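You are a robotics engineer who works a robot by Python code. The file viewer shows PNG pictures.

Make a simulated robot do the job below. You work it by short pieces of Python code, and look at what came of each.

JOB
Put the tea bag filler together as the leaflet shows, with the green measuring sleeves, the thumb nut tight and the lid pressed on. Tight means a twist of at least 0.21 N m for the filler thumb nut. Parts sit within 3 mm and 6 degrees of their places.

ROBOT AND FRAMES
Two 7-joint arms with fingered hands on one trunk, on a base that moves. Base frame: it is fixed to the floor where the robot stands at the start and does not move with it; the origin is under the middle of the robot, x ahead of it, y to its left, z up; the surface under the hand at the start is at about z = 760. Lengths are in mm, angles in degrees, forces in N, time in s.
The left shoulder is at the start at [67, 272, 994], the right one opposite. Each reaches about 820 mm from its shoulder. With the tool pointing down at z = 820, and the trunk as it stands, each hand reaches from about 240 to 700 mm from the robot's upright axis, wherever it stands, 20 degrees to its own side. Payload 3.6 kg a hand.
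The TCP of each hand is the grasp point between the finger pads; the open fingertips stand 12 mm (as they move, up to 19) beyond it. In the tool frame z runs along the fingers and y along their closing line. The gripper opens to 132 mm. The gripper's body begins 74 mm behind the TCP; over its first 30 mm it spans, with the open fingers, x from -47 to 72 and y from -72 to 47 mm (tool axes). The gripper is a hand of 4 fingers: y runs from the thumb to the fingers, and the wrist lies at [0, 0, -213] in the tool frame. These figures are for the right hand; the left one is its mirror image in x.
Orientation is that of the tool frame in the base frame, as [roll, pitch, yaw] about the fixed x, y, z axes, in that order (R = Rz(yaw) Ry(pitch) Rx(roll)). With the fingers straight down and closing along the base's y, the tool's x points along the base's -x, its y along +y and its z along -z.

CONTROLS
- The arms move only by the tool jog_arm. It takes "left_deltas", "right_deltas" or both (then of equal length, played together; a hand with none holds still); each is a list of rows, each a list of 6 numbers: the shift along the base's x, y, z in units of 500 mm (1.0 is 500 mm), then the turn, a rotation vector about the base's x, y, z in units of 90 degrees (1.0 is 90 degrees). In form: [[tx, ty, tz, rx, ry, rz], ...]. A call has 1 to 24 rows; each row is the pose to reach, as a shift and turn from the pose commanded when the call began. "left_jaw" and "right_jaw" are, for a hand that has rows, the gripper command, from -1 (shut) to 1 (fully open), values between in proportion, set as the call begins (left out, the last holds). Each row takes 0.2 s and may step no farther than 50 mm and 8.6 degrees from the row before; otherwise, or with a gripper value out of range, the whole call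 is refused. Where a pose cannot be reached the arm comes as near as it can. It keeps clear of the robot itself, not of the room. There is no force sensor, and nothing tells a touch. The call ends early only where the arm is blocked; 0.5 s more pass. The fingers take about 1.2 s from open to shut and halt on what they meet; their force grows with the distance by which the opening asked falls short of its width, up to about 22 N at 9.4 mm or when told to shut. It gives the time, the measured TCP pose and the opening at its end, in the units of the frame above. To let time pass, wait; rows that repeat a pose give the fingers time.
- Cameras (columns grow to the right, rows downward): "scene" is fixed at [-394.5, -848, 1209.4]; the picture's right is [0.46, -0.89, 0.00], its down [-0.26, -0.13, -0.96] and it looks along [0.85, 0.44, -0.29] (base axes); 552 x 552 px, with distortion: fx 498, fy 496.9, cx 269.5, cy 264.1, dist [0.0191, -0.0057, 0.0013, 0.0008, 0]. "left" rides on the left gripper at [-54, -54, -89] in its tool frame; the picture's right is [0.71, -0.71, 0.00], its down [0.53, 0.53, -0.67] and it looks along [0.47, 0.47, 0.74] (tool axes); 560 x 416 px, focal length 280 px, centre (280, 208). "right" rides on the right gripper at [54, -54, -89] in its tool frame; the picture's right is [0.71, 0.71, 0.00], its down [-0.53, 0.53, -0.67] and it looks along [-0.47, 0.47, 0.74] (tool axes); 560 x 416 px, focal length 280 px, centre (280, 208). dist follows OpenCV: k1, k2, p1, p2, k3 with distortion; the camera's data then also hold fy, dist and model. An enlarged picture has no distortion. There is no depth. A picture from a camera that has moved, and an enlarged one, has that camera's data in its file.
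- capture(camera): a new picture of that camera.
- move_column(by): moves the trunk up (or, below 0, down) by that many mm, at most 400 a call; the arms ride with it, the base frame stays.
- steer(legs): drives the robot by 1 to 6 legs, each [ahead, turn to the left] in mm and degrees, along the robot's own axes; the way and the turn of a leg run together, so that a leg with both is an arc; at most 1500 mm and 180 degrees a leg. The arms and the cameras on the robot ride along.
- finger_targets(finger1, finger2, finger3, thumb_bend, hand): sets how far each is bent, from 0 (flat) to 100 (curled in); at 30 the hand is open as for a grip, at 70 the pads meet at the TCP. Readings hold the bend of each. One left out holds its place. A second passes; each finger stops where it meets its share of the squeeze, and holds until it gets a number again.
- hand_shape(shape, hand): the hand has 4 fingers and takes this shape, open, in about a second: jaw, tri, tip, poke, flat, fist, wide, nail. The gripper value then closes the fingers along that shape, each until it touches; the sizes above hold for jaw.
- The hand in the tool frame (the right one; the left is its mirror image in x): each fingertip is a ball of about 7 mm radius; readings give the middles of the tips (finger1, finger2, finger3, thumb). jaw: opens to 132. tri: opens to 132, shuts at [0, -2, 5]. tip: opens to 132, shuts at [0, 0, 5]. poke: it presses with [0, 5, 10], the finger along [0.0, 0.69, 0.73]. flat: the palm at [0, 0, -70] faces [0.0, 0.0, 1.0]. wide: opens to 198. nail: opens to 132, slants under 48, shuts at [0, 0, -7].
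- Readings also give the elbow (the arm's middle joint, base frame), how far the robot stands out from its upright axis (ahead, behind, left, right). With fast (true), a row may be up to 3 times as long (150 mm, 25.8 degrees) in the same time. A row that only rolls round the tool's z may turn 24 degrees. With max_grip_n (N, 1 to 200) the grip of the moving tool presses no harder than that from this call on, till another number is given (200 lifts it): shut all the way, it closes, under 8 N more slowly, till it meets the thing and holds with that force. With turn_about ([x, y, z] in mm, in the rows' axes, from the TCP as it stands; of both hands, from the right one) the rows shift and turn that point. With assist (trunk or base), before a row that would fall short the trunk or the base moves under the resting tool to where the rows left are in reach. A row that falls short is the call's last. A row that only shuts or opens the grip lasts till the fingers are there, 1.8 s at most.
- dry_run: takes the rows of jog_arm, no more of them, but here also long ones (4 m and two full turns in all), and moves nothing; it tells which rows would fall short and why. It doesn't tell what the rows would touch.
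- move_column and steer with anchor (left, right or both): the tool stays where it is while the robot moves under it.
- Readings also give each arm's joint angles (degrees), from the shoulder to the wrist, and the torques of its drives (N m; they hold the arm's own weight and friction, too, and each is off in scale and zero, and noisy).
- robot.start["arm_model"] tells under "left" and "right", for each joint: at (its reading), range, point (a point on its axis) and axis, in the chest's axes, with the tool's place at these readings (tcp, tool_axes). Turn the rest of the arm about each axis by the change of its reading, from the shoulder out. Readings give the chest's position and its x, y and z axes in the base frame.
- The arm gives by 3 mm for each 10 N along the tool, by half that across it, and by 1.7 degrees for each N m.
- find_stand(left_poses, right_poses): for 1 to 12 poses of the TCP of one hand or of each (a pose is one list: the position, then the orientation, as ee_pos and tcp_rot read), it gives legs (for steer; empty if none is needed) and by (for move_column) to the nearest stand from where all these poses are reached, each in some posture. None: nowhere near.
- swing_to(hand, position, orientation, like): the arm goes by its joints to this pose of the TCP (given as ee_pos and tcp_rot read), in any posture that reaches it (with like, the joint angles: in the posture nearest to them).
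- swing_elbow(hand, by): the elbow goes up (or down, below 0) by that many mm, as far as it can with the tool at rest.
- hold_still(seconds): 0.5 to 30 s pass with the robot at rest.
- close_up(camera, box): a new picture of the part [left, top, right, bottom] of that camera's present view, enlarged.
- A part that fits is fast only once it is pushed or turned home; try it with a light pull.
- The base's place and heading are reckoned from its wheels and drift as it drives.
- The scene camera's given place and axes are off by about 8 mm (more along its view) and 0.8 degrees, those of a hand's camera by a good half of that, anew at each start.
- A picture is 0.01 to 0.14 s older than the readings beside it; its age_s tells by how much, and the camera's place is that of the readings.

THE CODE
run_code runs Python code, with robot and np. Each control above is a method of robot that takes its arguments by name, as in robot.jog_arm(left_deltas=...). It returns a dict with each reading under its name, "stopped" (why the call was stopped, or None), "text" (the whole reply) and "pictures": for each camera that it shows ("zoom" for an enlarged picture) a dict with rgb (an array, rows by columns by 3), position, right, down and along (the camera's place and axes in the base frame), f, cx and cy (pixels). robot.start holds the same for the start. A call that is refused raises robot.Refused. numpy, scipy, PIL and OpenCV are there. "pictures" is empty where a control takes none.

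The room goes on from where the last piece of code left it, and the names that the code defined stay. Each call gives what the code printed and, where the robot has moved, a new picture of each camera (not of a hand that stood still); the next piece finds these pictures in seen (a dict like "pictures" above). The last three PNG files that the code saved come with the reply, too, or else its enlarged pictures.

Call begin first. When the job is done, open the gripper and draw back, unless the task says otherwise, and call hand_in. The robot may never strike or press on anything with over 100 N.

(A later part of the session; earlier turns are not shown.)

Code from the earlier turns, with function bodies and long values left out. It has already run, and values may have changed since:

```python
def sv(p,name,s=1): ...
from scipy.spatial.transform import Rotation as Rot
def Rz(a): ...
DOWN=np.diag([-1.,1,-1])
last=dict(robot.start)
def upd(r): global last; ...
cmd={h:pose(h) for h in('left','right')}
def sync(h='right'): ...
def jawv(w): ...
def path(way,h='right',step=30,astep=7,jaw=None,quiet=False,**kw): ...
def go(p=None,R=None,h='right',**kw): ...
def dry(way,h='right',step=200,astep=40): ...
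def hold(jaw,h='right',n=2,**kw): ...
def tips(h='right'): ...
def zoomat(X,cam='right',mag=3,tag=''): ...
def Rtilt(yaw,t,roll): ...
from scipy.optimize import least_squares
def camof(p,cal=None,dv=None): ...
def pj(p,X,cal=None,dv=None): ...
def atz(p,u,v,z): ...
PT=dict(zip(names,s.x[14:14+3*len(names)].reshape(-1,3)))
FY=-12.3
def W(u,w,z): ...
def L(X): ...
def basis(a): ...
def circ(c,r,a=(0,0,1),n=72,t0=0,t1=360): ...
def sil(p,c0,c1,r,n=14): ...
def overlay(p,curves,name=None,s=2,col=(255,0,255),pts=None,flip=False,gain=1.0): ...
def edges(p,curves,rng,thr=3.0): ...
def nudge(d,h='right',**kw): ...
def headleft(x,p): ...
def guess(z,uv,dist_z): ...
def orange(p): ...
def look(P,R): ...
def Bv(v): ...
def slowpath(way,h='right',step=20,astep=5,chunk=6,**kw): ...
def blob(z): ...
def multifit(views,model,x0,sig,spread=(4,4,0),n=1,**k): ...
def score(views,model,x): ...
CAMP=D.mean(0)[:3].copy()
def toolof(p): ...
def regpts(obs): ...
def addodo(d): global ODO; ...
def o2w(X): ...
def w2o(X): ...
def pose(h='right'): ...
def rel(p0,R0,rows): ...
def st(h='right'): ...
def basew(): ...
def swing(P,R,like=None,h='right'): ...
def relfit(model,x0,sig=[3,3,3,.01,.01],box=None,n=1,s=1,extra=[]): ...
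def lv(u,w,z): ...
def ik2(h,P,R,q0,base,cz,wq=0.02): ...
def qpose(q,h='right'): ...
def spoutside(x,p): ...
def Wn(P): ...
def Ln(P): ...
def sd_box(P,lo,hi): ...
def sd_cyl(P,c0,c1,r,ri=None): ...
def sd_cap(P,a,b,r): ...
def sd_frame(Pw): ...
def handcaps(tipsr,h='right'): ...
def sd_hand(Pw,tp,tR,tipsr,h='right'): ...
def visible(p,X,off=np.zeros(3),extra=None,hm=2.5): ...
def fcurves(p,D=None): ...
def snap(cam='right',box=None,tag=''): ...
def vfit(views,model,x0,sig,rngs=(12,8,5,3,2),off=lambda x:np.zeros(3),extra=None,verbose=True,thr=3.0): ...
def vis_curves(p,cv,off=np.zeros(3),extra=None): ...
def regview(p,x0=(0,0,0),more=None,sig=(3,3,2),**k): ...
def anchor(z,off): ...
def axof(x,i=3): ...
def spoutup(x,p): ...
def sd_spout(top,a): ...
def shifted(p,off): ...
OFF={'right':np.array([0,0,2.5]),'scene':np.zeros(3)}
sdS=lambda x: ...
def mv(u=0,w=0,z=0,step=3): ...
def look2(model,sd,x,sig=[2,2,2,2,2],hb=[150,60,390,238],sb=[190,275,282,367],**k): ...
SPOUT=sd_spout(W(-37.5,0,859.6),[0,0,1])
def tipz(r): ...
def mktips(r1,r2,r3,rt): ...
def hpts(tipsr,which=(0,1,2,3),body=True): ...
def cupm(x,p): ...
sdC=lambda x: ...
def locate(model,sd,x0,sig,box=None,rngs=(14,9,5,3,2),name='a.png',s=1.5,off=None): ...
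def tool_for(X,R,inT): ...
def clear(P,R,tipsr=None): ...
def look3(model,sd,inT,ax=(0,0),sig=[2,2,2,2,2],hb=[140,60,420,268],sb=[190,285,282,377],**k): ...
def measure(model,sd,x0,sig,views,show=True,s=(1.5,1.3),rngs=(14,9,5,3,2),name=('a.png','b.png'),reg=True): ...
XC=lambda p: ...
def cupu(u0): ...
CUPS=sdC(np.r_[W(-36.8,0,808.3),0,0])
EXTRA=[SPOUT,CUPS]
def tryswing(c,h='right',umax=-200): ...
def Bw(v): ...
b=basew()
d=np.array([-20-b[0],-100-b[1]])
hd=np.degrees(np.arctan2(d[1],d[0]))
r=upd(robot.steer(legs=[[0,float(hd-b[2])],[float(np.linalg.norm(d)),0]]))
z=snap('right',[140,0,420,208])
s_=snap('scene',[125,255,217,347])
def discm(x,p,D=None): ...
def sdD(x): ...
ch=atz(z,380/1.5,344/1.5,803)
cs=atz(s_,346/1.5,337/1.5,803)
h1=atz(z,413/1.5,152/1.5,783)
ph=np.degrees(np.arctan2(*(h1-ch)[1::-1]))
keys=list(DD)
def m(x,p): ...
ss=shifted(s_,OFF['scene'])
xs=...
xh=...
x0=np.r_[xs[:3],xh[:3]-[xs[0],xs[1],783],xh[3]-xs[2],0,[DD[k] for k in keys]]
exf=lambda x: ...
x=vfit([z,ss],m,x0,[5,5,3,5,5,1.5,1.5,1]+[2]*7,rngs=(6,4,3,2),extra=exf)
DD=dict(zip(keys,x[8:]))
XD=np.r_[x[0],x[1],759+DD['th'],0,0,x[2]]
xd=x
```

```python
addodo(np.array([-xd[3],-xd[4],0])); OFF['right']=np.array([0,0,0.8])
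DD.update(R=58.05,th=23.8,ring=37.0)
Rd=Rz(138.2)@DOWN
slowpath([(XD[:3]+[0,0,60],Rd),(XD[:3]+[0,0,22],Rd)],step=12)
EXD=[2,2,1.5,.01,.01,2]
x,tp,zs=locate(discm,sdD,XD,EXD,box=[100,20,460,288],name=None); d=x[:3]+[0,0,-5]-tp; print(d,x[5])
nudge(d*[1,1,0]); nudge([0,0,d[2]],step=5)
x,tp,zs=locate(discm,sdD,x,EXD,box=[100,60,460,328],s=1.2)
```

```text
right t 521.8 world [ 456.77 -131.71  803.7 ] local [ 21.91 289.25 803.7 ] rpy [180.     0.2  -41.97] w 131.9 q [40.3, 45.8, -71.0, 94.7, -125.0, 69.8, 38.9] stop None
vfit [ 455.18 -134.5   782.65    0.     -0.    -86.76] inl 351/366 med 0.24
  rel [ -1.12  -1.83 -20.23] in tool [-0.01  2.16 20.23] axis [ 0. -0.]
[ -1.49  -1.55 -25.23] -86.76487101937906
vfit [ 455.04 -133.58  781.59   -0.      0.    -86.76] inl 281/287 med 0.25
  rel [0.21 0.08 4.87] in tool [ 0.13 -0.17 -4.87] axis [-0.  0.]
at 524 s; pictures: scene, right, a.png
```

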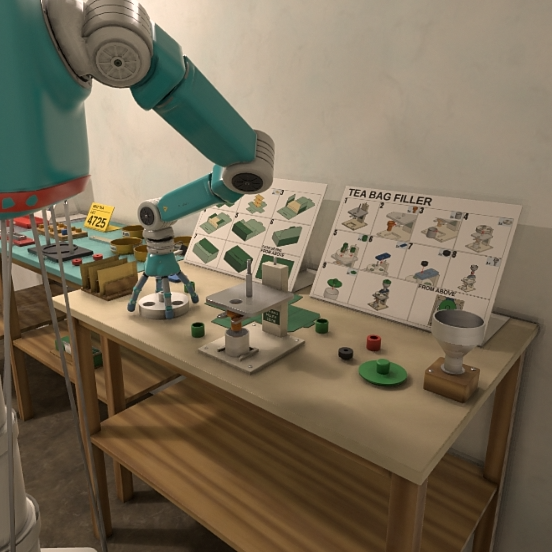

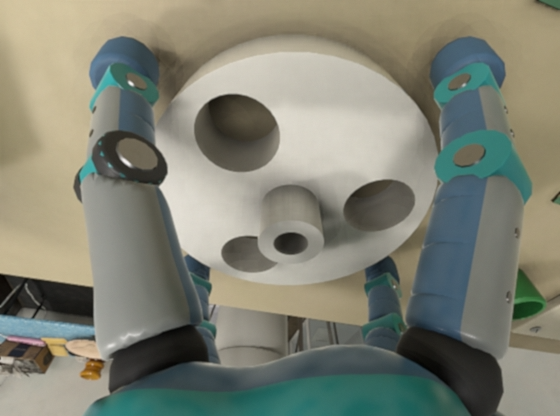

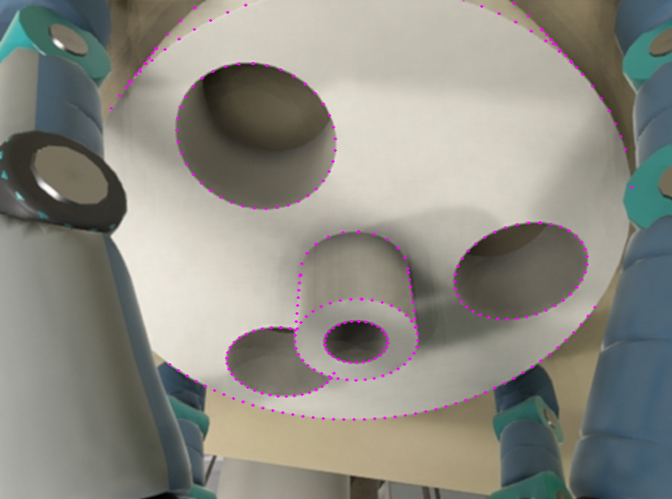

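```python
hold(jawv(110.5)); upd(robot.hold_still(seconds=1)); tips()
def held(model,sd,inT,x,sig,box,name='a.png',s=1.2):
    z=snap('right',box); zs=shifted(z,OFF['right']); tp,tR=toolof(zs); x0=np.array(x,float); x0[:3]=tp+tR@inT
    x=vfit([zs],model,x0,sig,extra=lambda x:[sd(x)]+EXTRA,rngs=(14,9,5,3,2)); it=tR.T@(x[:3]-tp)
    print('  in tool',it,'axis in tool',(tR.T@axof(x)*57.3)[:2],'axis local',(Rz(-FY)@axof(x)*57.3)[:2])
    if name: overlay(zs,vis_curves(zs,model(x,zs),extra=[sd(x)]+EXTRA),name,s=s)
    return x,it,zs
DB=[100,60,460,328]
x,DT,zs=held(discm,sdD,np.array([0,0,-4.9]),x,[2,2,2,2,2,2],DB,name=None)
nudge([0,0,6],step=2); tips()
x,DT,zs=held(discm,sdD,DT,x,[2,2,2,2,2,2],DB,name=None)
P0=cmd['right'][0].copy()
path([(P0+[6,0,3],Rd),(P0+[0,6,0],Rd),(P0+[0,-3,8],Rd),(P0,Rd)],step=30,quiet=True); upd(robot.hold_still(seconds=4)); tips()
x,DT,zs=held(discm,sdD,DT,x,[2,2,2,2,2,2],DB)
```

```text
jaw w 114.8 bend [36.0, 37.0, 37.0, 35.0] tips [[63.1, -0.6, 6.0], [-0.2, 60.7, 5.4], [-60.7, 0.7, 5.4], [-0.8, -63.9, 6.1]]
vfit [ 455.7  -132.04  783.8     0.05    0.05  -86.61] inl 242/243 med 0.24
  in tool [ 0.5  -0.2  -4.88] axis in tool [-0.25  0.16] axis local [0.03 0.06]
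jaw w 113.9 bend [36.0, 37.0, 37.0, 36.0] tips [[63.1, -0.6, 6.0], [-0.2, 60.7, 5.4], [-60.7, 0.7, 5.4], [-0.8, -63.9, 6.1]]
vfit [ 456.59 -133.84  789.79   -0.22   -0.12  -86.62] inl 233/239 med 0.25
  in tool [ 0.55 -0.2  -4.9 ] axis in tool [-0.27  0.28] axis local [-0.19 -0.16]
jaw w 113.8 bend [36.0, 37.0, 37.0, 36.0] tips [[63.1, -0.6, 6.0], [-0.2, 60.7, 5.4], [-60.7, 0.7, 5.4], [-0.8, -63.9, 6.1]]
vfit [ 456.2  -131.5   789.29   -0.34   -0.29  -86.49] inl 233/237 med 0.25
  in tool [ 0.57 -0.24 -4.77] axis in tool [-0.26  0.39] axis local [-0.27 -0.36]
at 533 s; pictures: scene, right, a.png
```

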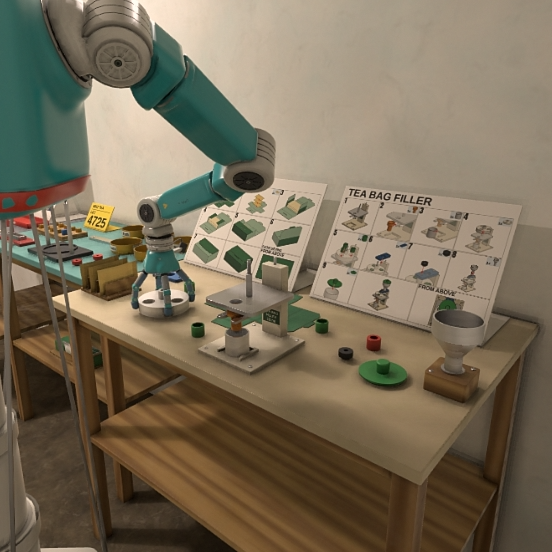

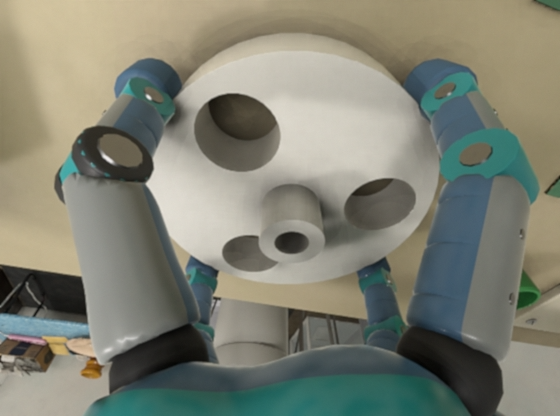

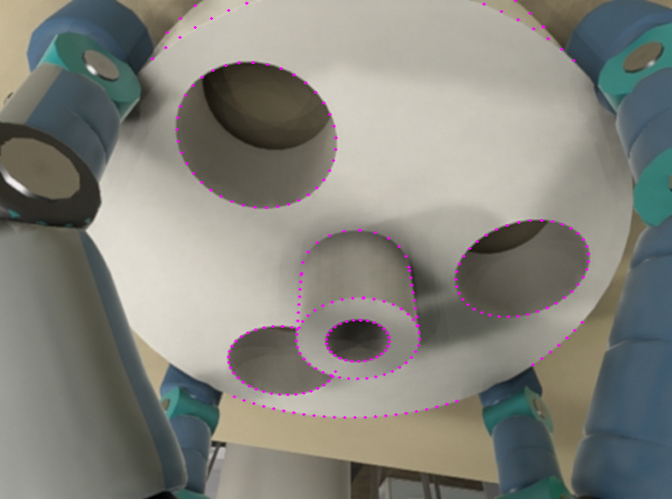

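```python
slowpath([(cmd['right'][0]*[1,1,0]+[0,0,1010],Rd)],step=12); tips()
def turn(hd):
    b=basew(); r=upd(robot.steer(legs=[[0,float(hd-b[2])]])); print(r['stopped']); upd(robot.hold_still(seconds=2)); sync(); sync('left'); print(basew()); st(); tips()
turn(-12)
z=snap('right'); overlay(z,fcurves(z),'a.png',s=2)
```

```text
right t 539.2 world [ 455.27 -131.81 1011.4 ] local [  20.46  288.83 1011.4 ] rpy [180.     0.1  -41.87] w 113.2 q [54.4, 60.3, -59.6, 119.7, -104.8, 89.3, 47.8] stop None
jaw w 113.2 bend [36.0, 37.0, 37.0, 36.0] tips [[63.1, -0.6, 6.0], [-0.2, 60.7, 5.4], [-60.7, 0.7, 5.4], [0.0, -63.3, 5.8]]
None
(np.float64(-18.641246247817627), np.float64(-105.68540188910254), np.float64(-11.266353320931511))
right t 544.1 world [ 327.05 -432.78 1008.9 ] local [ -40.7   -32.55 1008.9 ] rpy [180.     0.   -81.57] w 113.1 q [55.2, 58.3, -60.1, 114.2, -104.3, 89.0, 44.5] stop None
jaw w 113.1 bend [36.0, 37.0, 37.0, 36.0] tips [[63.5, 0.4, 5.7], [-0.7, 61.4, 6.0], [-60.7, 0.7, 5.4], [0.1, -63.1, 6.3]]
at 544 s; pictures: scene, right, left, a.png
```

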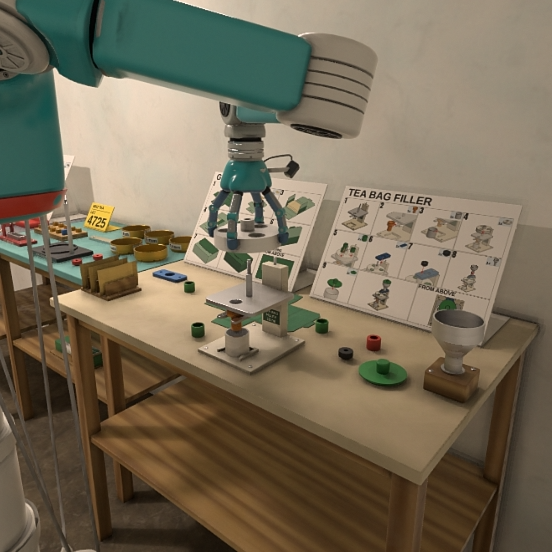

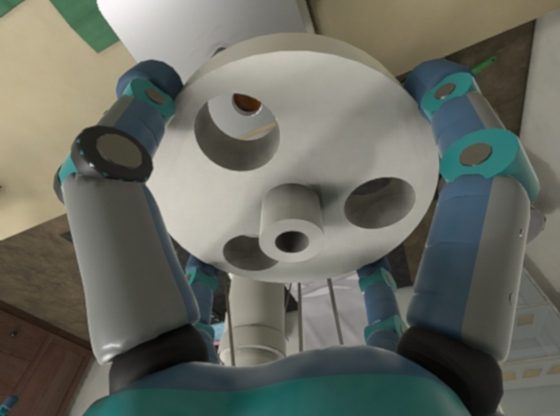

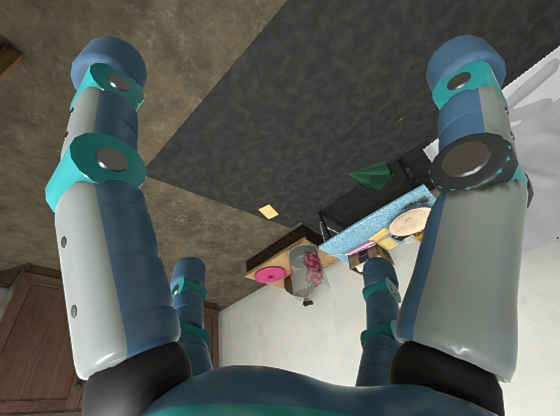

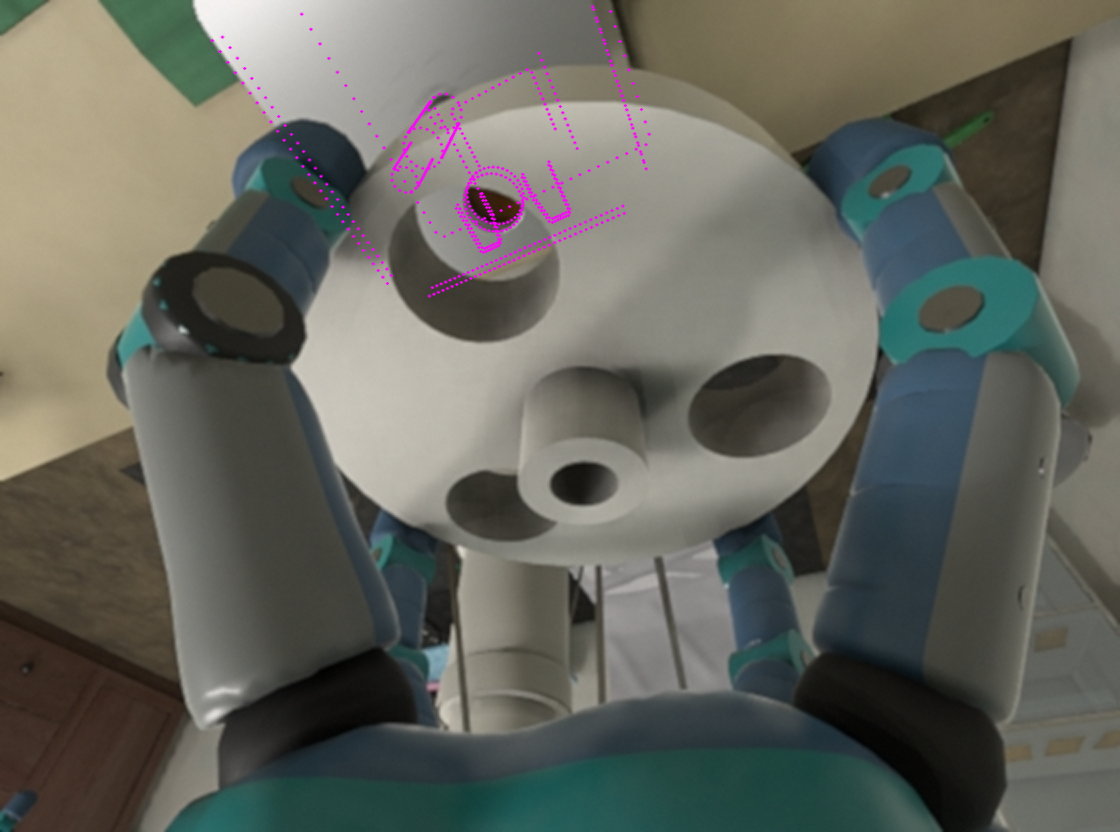

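```python
Rd=Rz(32.7)@DOWN
slowpath([(W(0,0,1000),Rd),(W(0,0,970),Rd)],step=10,astep=5); tips()
xD=np.r_[0,0,0,0,0,-86.5-105.5]
def look3(model,sd,inT,rest=(0,0),sig=[2,2,2,2,2],hb=[140,60,420,268],sb=[190,285,282,377],**k):
    z=snap('right',hb); tp,tR=toolof(z); x0=np.r_[tp-OFF['right']+tR@inT,rest]
    vs=[z]+([snap('scene',sb)] if sb else []); return measure(model,sd,x0,sig,vs,**k)
x,vs=look3(discm,sdD,DT,rest=(0,0,168),sig=[2,2,2,1,1,2],hb=[60,0,500,327],sb=[200,215,300,315],s=(2,1.5))
```

```text
slow 2.2000000000000455 [53.1, 46.3, -58.1, 100.6, -111.6, 90.8, 105.1]
right t 549.7 world [ 373.84 -410.25  970.6 ] local [  0.21  -0.57 970.6 ] rpy [-179.8    -0.1  -147.17] w 113.7 q [53.1, 46.3, -58.1, 100.6, -111.6, 90.8, 105.1] stop None
jaw w 113.7 bend [36.0, 37.0, 37.0, 36.0] tips [[63.5, 0.4, 5.7], [-0.7, 61.4, 6.0], [-60.7, 0.7, 5.4], [0.1, -63.1, 6.3]]
off [-0.61  0.21 -0.73]; vfit [ 372.16 -411.37  973.51   -0.24   -0.14  168.5 ] inl 250/348 med 0.55
  part local [ -1.19  -2.02 973.51] axis [-0.2  -0.19]
  tool local [ -0.99  -2.12 970.87] part in tool [ 0.08  0.2  -2.64]
at 550 s; pictures: scene, right, a.png, b.png
```

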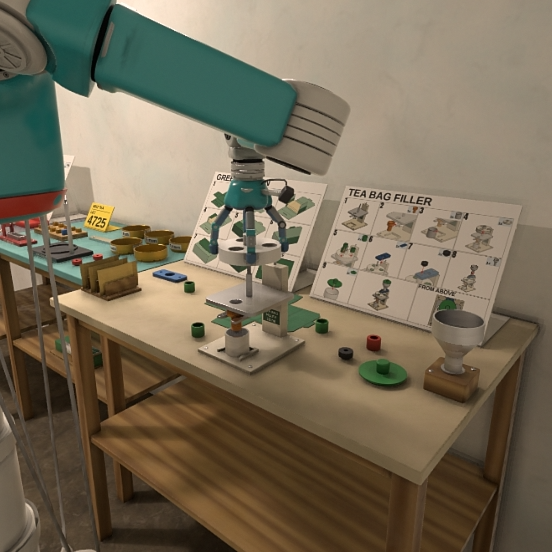

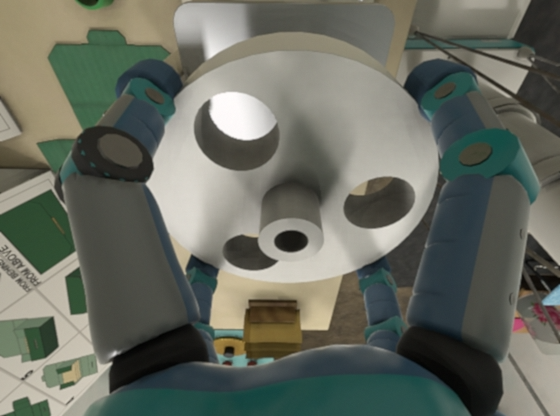

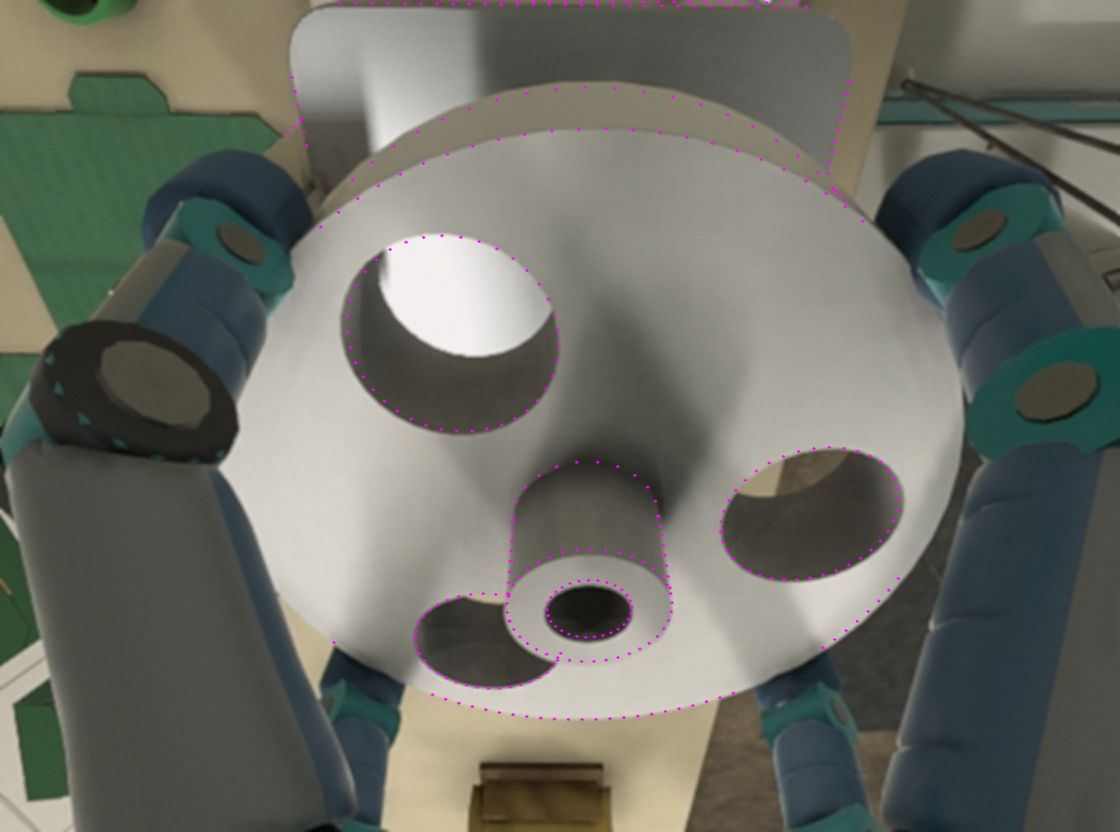

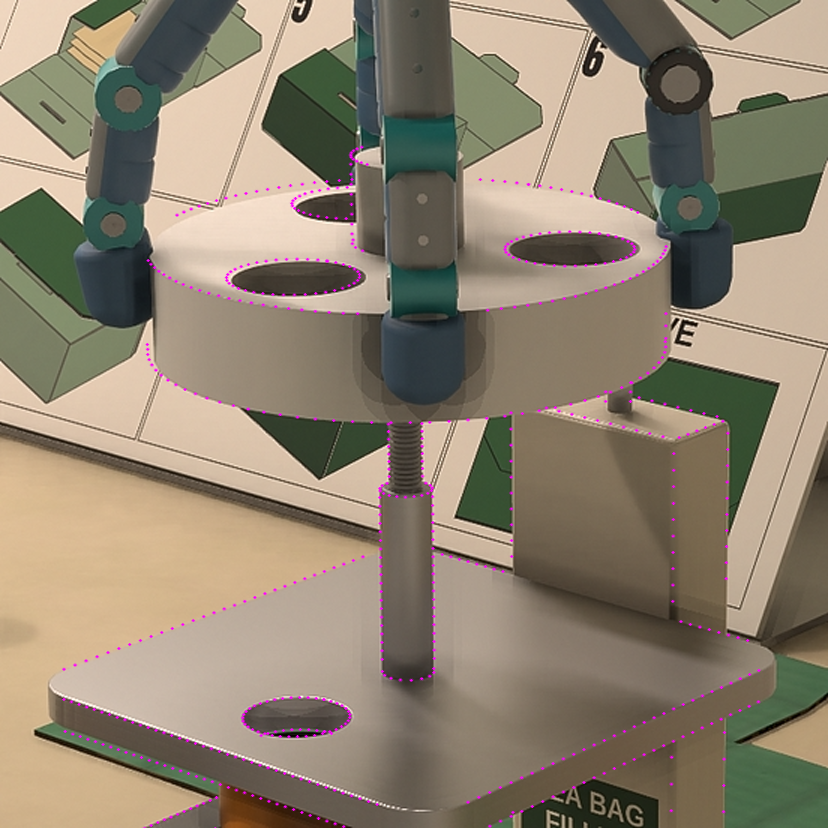

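```python
def measure(model,sd,x0,sig,views,show=True,s=(1.5,1.3),rngs=(14,9,5,3,2),name=('a.png','b.png'),reg=True,osig=(2,2,1.2)):
    x0=np.array(x0,float); n=len(x0); o0=OFF['right'].copy()
    vs=[shifted(p,o0 if p['cam']=='right' else OFF['scene']) for p in views]; hand=[p for p in vs if p['cam']=='right']
    for p in vs:
        if p['cam']=='scene' and hand: p['tcpR']=toolof(hand[0])
    def m(x,p):
        if p['cam']=='right': return [c+x[n:] for c in model(x[:n],p)+(fcurves(p)+XC(p) if reg else [])]
        return model(x[:n],p)
    # start: hand view alone for the part, then the frame
    xa=x0.copy()
    if hand:
        xa=vfit(hand,model,x0,sig,rngs=rngs,extra=lambda x:[sd(x)]+EXTRA,verbose=False)
        do=vfit(hand,lambda x,p:[c+x for c in fcurves(p)+XC(p)],np.zeros(3),osig,off=lambda x:x,extra=lambda x:[sd(xa)]+EXTRA,rngs=rngs,verbose=False) if reg else np.zeros(3)
        xa[:3]-=do
    else: do=np.zeros(3)
    y=np.r_[xa,do]; yp=np.r_[x0,0,0,0]; sg=np.r_[np.array(sig)*2,osig]
    for it,rng in enumerate((8,5,3,2)):
        if it in(0,2): V=[visible(p,np.vstack(m(y,p)),y[n:] if p['cam']=='right' else np.zeros(3),[sd(y[:n])]+EXTRA) for p in vs]
        E=[edges(p,m(y,p),rng) for p in vs]; E=[(Q,N,w*v) for (Q,N,w),v in zip(E,V)]
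        f=lambda y:np.concatenate([((pj(p,np.vstack(m(y,p)))-Q)*N).sum(1)*w for p,(Q,N,w) in zip(vs,E)])
        y=least_squares(lambda y:np.r_[f(y),(y-yp)/sg],y,loss='cauchy',f_scale=max(rng/4,0.6)).x
    r=f(y);w=np.concatenate([e[2] for e in E])>0; x=y[:n]
    if hand: OFF['right']=o0+y[n:]
    vs=[shifted(p,y[n:]) if p['cam']=='right' else p for p in vs]
    print('part local',L(x[:3]),'axis',(Rz(-FY)@axof(x)*57.3)[:2],'rest',x[5:],'inl %d/%d'%((np.abs(r[w])<1).sum(),w.sum()),'off',OFF['right'])
    if hand:
        tp,tR=toolof(vs[0]); print('   tool local',L(tp),'part in tool',tR.T@(x[:3]-tp))
    if show:
        for p,sc,nm in zip(vs,s,name): overlay(p,vis_curves(p,model(x,p)+fcurves(p)+XC(p),extra=[sd(x)]+EXTRA),nm,s=sc)
    return x,vs
OFF['right']=np.array([0,0,0.8])
x,vs=look3(discm,sdD,DT,rest=(0,0,168),sig=[2,2,2,1,1,2],hb=[60,0,500,327],sb=[200,215,300,315],s=(1.3,1.5))
x1=vfit([vs[1]],discm,x,[3,3,3,1,1,2],extra=lambda x:[sdD(x)]); print('scene only',L(x1[:3]))
```

```text
part local [ -0.34  -2.65 972.89] axis [-0.    0.72] rest [168.73] inl 519/539 off [-1.34  0.37  1.19]
   tool local [ -0.24  -2.12 968.96] part in tool [ 0.45 -0.32 -3.94]
vfit [ 373.02 -412.08  972.85    0.11    0.67  168.74] inl 242/246 med 0.23
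scene only [ -0.19  -2.53 972.85]
at 550 s; pictures: a.png, b.png
```

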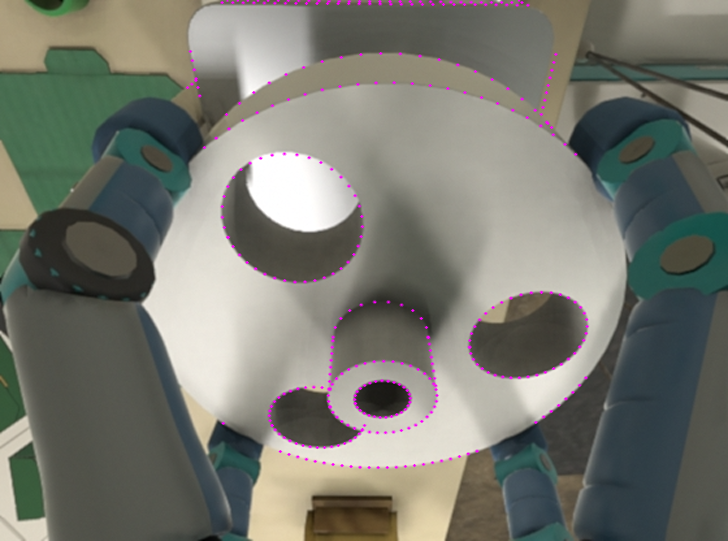

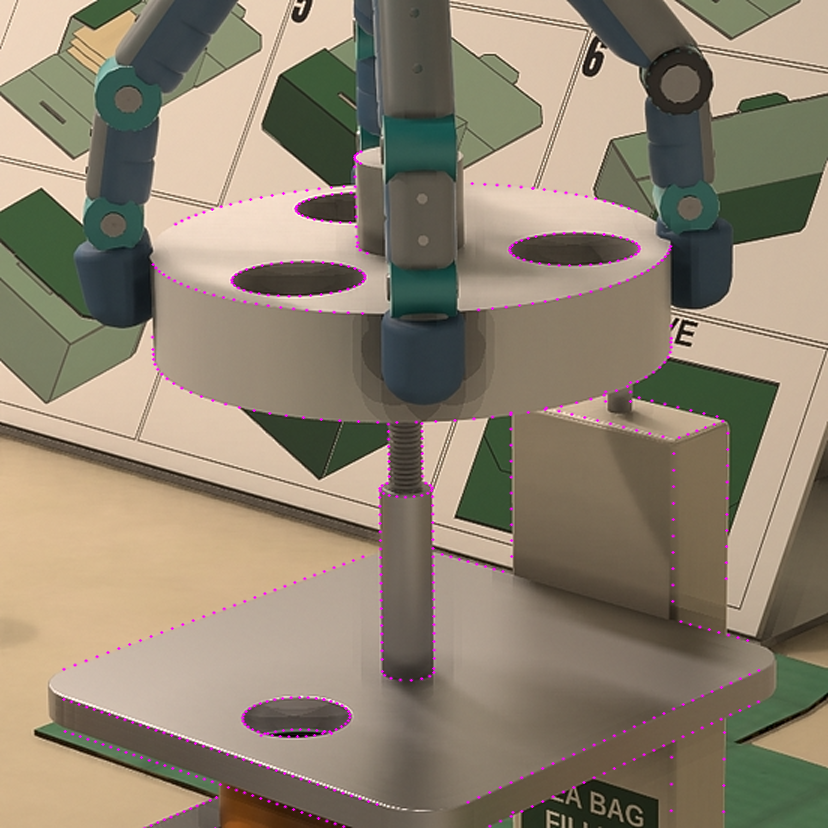

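```python
def level(x,yaw=0,about=None,gain=1.0):
    a=axof(x); rv=np.cross(a,[0,0,1])*gain; dR=Rz(yaw)@Rot.from_rotvec(rv).as_matrix(); return dR@cmd['right'][1]
def fixpose(x,target,R=None,step=2.5,gain=1.0):
    d=(np.array(target)-x[:3]); d[:2]*=gain
    return go(cmd['right'][0]+d,cmd['right'][1] if R is None else R,step=step,quiet=True)
Rn=level(x,yaw=-1.0); fixpose(x,W(0,0,x[2]-3),Rn)
DT=np.array([0.45,-0.32,-3.9])
LK=lambda **k:look3(discm,sdD,DT,rest=(0,0,167.7),sig=[2,2,2,1,1,2],hb=[60,0,500,327],sb=[200,230,300,330],s=(1.3,1.3),**k)
x,vs=LK(show=False)
fixpose(x,W(0,0,x[2]),gain=0.8); mv(z=943-x[2],step=3)
x,vs=LK(show=False); tips()
fixpose(x,W(0,0,941),gain=0.8); x,vs=LK()
```

```text
part local [ -1.48  -0.98 970.41] axis [-0.    0.17] rest [167.78] inl 515/551 off [2.12 0.88 1.64]
   tool local [ -1.31  -0.25 966.6 ] part in tool [ 0.61 -0.37 -3.81]
part local [  0.12  -0.12 942.85] axis [0.01 0.06] rest [167.82] inl 487/519 off [0.63 1.2  1.52]
   tool local [  0.24   0.54 939.01] part in tool [ 0.52 -0.36 -3.85]
jaw w 113.6 bend [35.0, 37.0, 37.0, 36.0] tips [[64.0, -0.5, 5.7], [0.0, 61.7, 6.1], [-60.7, 0.7, 5.4], [0.1, -63.1, 6.3]]
part local [ -0.15  -0.04 941.34] axis [-0.02  0.28] rest [167.71] inl 506/523 off [1.64 0.46 1.12]
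   tool local [ -0.02   0.56 937.72] part in tool [ 0.49 -0.31 -3.63]
at 555 s; pictures: scene, right, a.png, b.png
```

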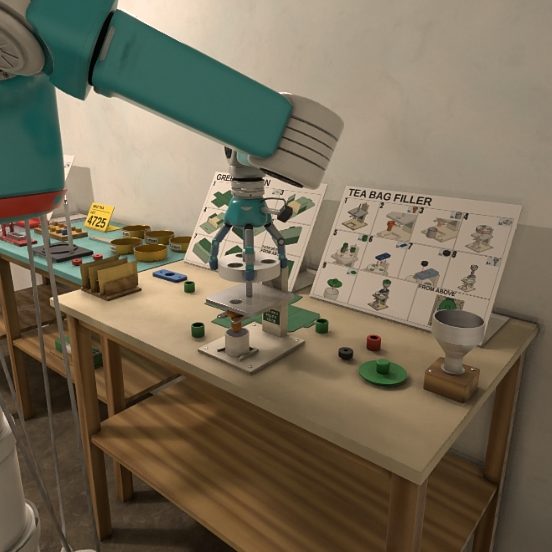

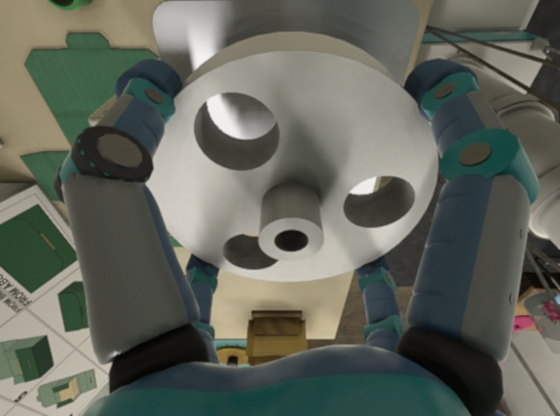

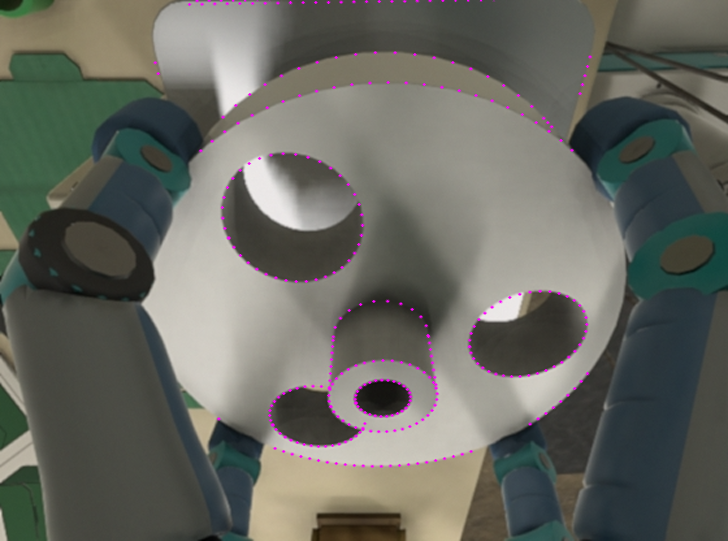

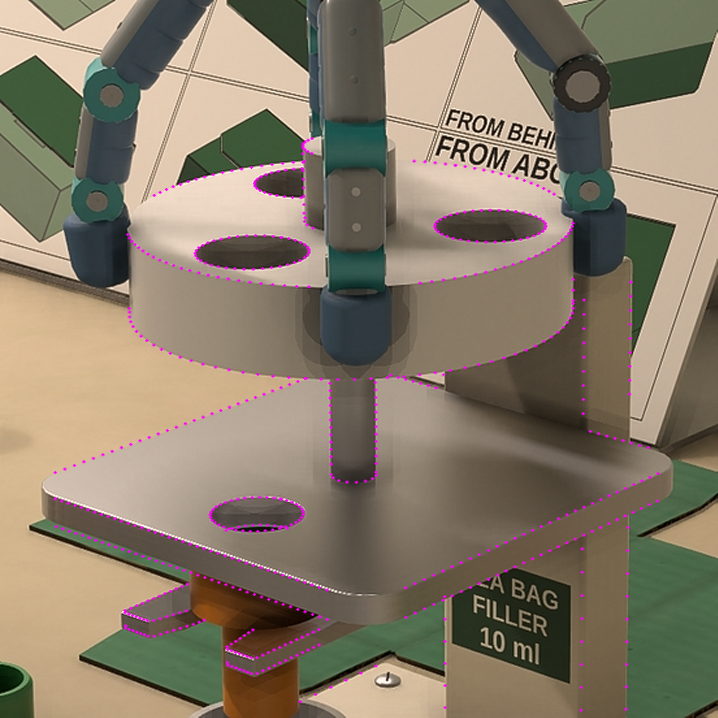

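```python
for dz in(-7,-15,-15):
    z0=x[2]; mv(z=dz,step=1.5); x,vs=LK(show=False)
    tp,tR=toolof(vs[0]); it=tR.T@(x[:3]-tp)
    if it[2]<-5.2 or abs(x[2]-z0-dz)>2: print('blocked?'); break
    fixpose(x,W(0,0,x[2]),gain=0.5)
else:
    mv(z=894.3-x[2]-0.3,step=1.5); x,vs=LK(); tips()
```

```text
part local [  1.     0.48 939.11] axis [0.26 0.24] rest [167.86] inl 490/508 off [-0.4   0.61  0.83]
   tool local [  1.22   1.44 934.42] part in tool [ 0.8  -0.52 -4.7 ]
blocked?
at 556 s; pictures: scene, right, 671_zoom.png, 672_zoom.png
```

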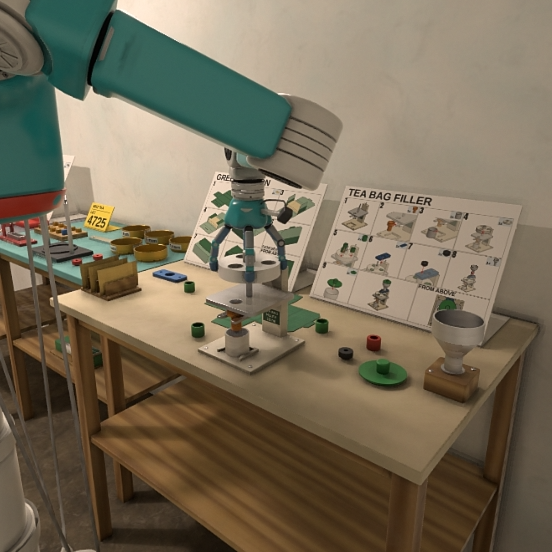

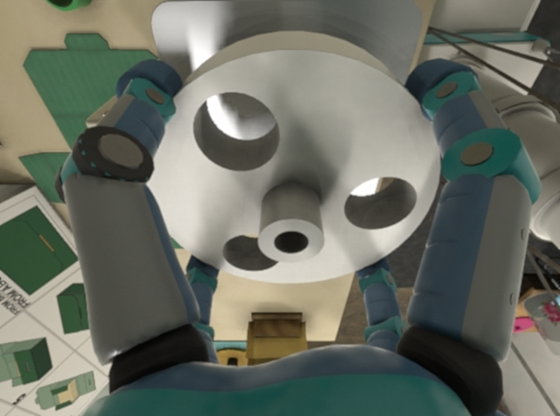

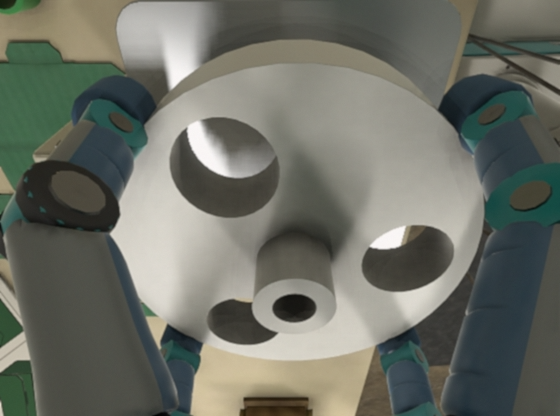

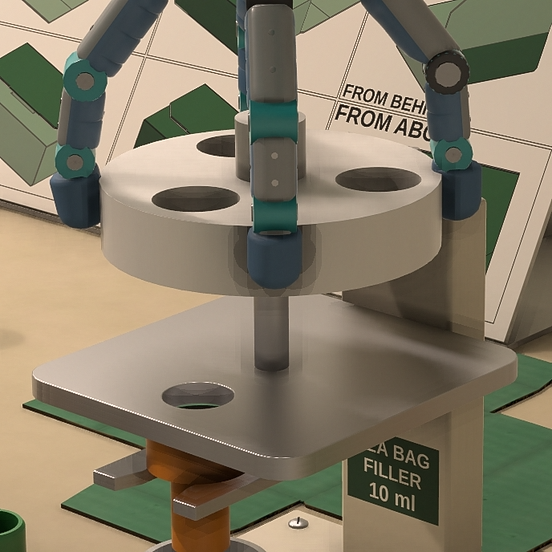

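```python
mv(z=2.8,step=1.5); mv(-1.0,-0.5,0); x,vs=LK(show=False)
if x[2]>938.2:
    P0=cmd['right'][0].copy(); R0=cmd['right'][1]
    path([(P0+lv(0.8*np.cos(t),0.8*np.sin(t),-0.6),R0) for t in np.radians(np.arange(0,361,45))]+[(P0+[0,0,-1],R0)],quiet=True)
    x,vs=LK(show=False)
overlay(vs[1],vis_curves(vs[1],discm(x,vs[1]),extra=[sdD(x)]),'b.png',s=1)
```

```text
part local [  1.01   1.1  936.26] axis [-0.09  0.2 ] rest [167.86] inl 505/529 off [-1.04  1.06  1.73]
   tool local [  1.23   1.91 932.25] part in tool [ 0.69 -0.4  -4.02]
at 558 s; pictures: scene, b.png
```

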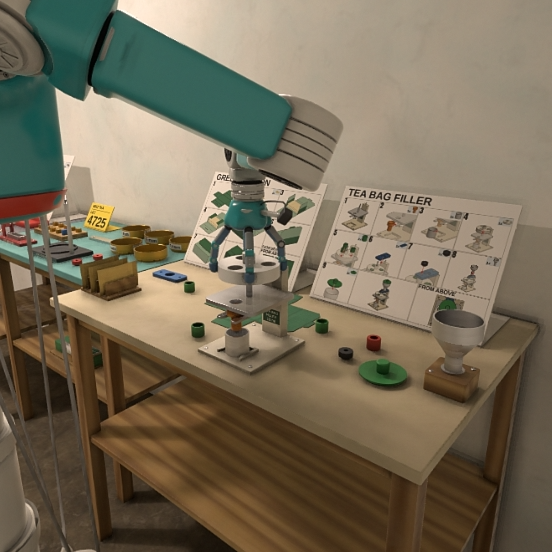

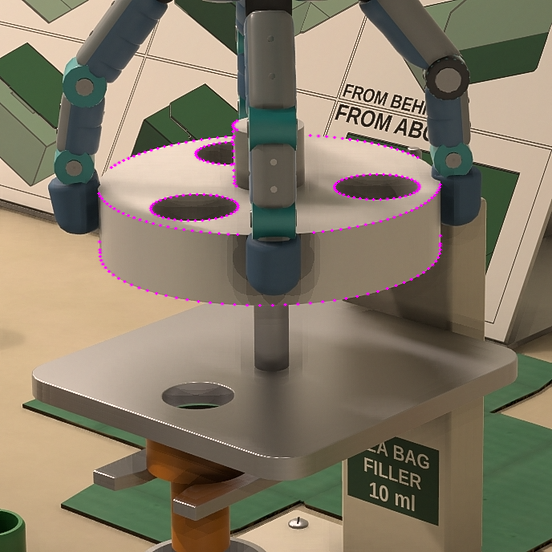

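```python
for dz in(-8,-14,-14):
    z0=x[2]; mv(z=dz,step=1.5); x,vs=LK(show=False)
    tp,tR=toolof(vs[0]); it=tR.T@(x[:3]-tp)
    if it[2]<-5.2 or abs(x[2]-z0-dz)>2: print('blocked?'); break
else:
    mv(z=894.3-x[2]-0.5,step=1.5); x,vs=LK(show=False); tips()
overlay(vs[1],vis_curves(vs[1],discm(x,vs[1]),extra=[sdD(x)]),'b.png',s=1)
```

```text
part local [ -0.15  -0.35 928.11] axis [0.03 0.07] rest [167.86] inl 548/573 off [0.16 0.77 1.68]
   tool local [ -0.05   0.52 924.1 ] part in tool [ 0.66 -0.52 -4.03]
part local [ -0.27  -0.3  914.33] axis [-0.05  0.17] rest [167.86] inl 541/573 off [0.28 0.91 0.87]
   tool local [ -0.32   0.44 910.56] part in tool [ 0.46 -0.53 -3.77]
part local [ -0.35   0.3  900.8 ] axis [0.02 0.27] rest [167.89] inl 561/586 off [-0.6  -0.41  1.12]
   tool local [ -0.44   1.11 897.18] part in tool [ 0.47 -0.61 -3.63]
part local [ -0.28   0.46 894.26] axis [ 0.04 -0.05] rest [167.91] inl 531/585 off [-0.74  1.36  0.26]
   tool local [ -0.37   1.37 890.41] part in tool [ 0.55 -0.69 -3.86]
jaw w 113.0 bend [35.0, 37.0, 37.0, 36.0] tips [[64.0, -0.5, 5.7], [-0.3, 60.5, 5.7], [-61.2, -0.4, 5.8], [-0.8, -63.7, 5.5]]
at 566 s; pictures: scene, right, b.png
```

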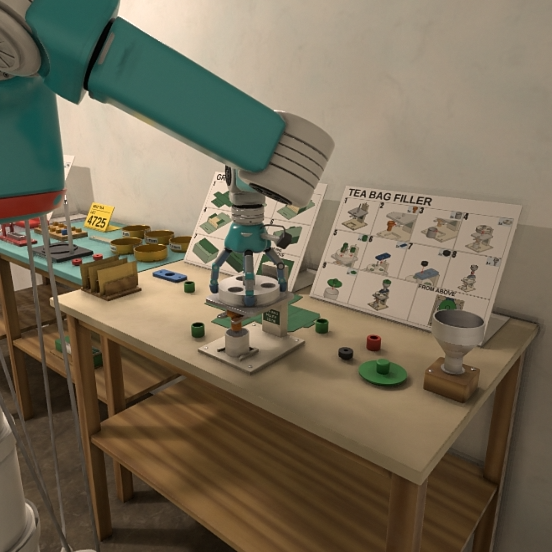

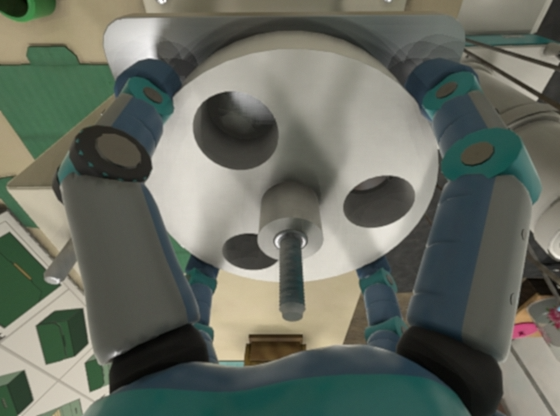

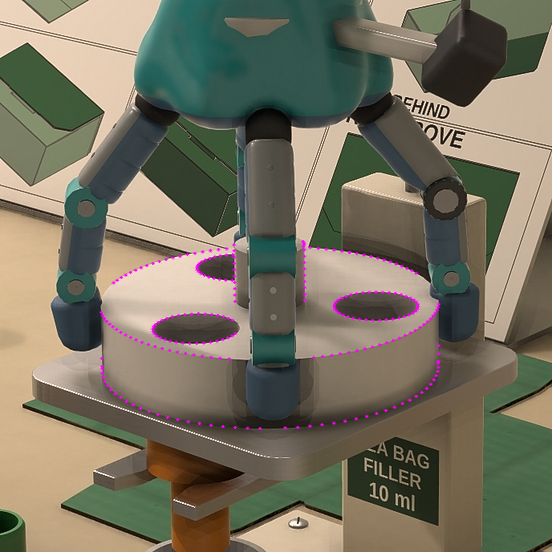

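```python
hold(jawv(120)); hold(jawv(130)); mv(z=30,step=5); mv(z=70,step=12)
XDISC=np.r_[W(0,0,894.3),0,0,167.85]; DISCS=sdD(XDISC); EXTRA=[SPOUT,CUPS,DISCS]
XC=lambda p:discm(XDISC,p)
cmd['right']=(pose()[0]-OFF['right'],cmd['right'][1])
Rl=Rtilt(FY+90,-20,-45); P=W(-37,0,1085)-Rl@CAMP
r=dry([(P,Rl)],step=20,astep=5)
if 'every row' in r['text']:
    slowpath([(P,Rl)],step=12,astep=4)
    p,z=zoomat(W(-37,0,870),mag=5,tag='thru'); o,cv=regview(p,more=XC); print('cam local',L(camof(p)[0]-o))
    zs=shifted(z,o); overlay(zs,[circ(W(-37,0,894.3),14.35),circ(W(-37,0,870.5),12),circ(W(-37,0,815.6),7.5)],'a.png',s=1.5,gain=1.6)
```

```text
every row is in reach
right fingertips at the last pose, as now bent (base frame): [[281.0, -404.0, 987.0], [301.0, -310.0, 952.0], [401.0, -332.0, 952.0], [380.0, -425.0, 986.0]]
right t 572.8 world [ 345.41 -360.27  973.4 ] local [-38.21  42.21 973.4 ] rpy [-165.4   -14.2  -149.27] w 127.3 q [64.8, 33.7, -73.3, 99.8, -113.4, 105.3, 123.1] stop None
vfit [-0.4  -0.08  2.5 ] inl 322/370 med 0.29
cam local [ -32.46   -0.24 1086.45]
at 573 s; pictures: scene, right, a.png
```

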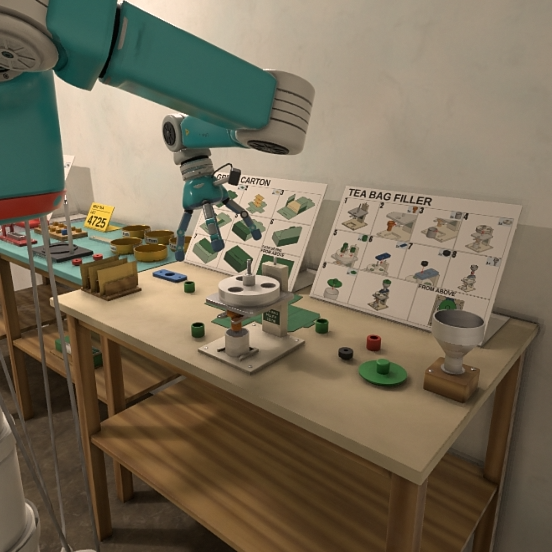

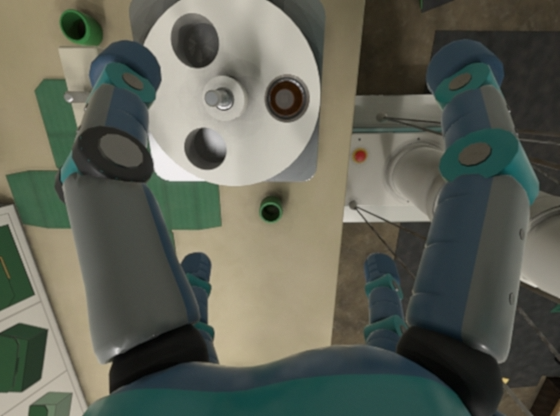

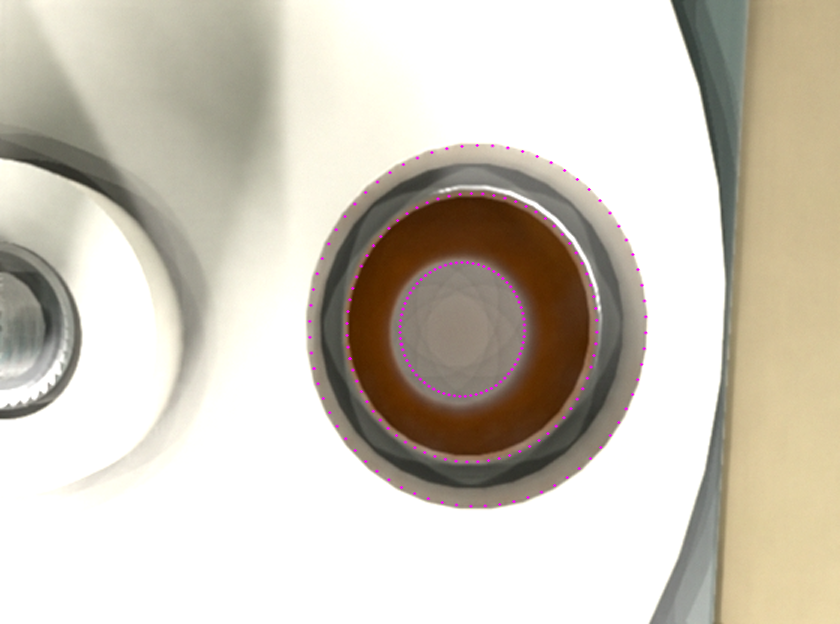

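```python
SD=dict(R=14.05,ri=11.5,h=23.6,ch=1.2)
def slm(x,p):
    c=np.array(x[:3]); a=axof(x); D=SD
    return [circ(c,D['ri'],a,n=60),circ(c-D['ch']*a,D['R'],a,n=60),circ(c-(D['h']-D['ch'])*a,D['R'],a,n=60)]+sil(p,c-3*a,c-21*a,D['R'],14)
sdL=lambda x:(lambda P:sd_cyl(P,np.array(x[:3])-0.6*axof(x),x[:3]-(SD['h']-0.6)*axof(x),SD['R'],SD['ri']))
def hover_and_down(X,R,model,sd,w_open,dz,x0,sig,box=None,via=None,hz=30):
    way=(via or [])+[(X+[0,0,hz+50],R),(X+[0,0,hz],R)]
    if not slowpath(way,step=12,jaw=jawv(w_open)): return None
    x,tp,zs=locate(model,sd,x0,sig,box=box,name='a.png',rngs=(22,14,9,5,3,2),s=1.2)
    return x,tp
Rs_=Rz(122.85)@DOWN; G2=np.r_[PT['g2'][:2],782.6]
OFF['right']=np.array([-0.3,0.5,1.3])
x,tp=hover_and_down(G2,Rs_,slm,sdL,44,0,np.r_[G2,0,0],[4,4,1.5,.01,.01],box=[160,50,400,228],via=[(W(-22,125,985),Rs_)])
```

```text
right t 582.5 world [ 379.76 -280.95  810.9 ] local [-21.54 127.03 810.9 ] rpy [180.     0.1  -57.07] w 42.4 q [59.0, 21.8, -86.5, 74.5, -114.2, 66.5, 24.9] stop None
vfit [ 379.46 -281.58  781.53   -0.      0.  ] inl 113/125 med 0.27
  rel [ -0.52  -1.09 -28.87] in tool [ 0.43  1.16 28.87] axis [-0.  0.]
at 582 s; pictures: scene, right, a.png
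```

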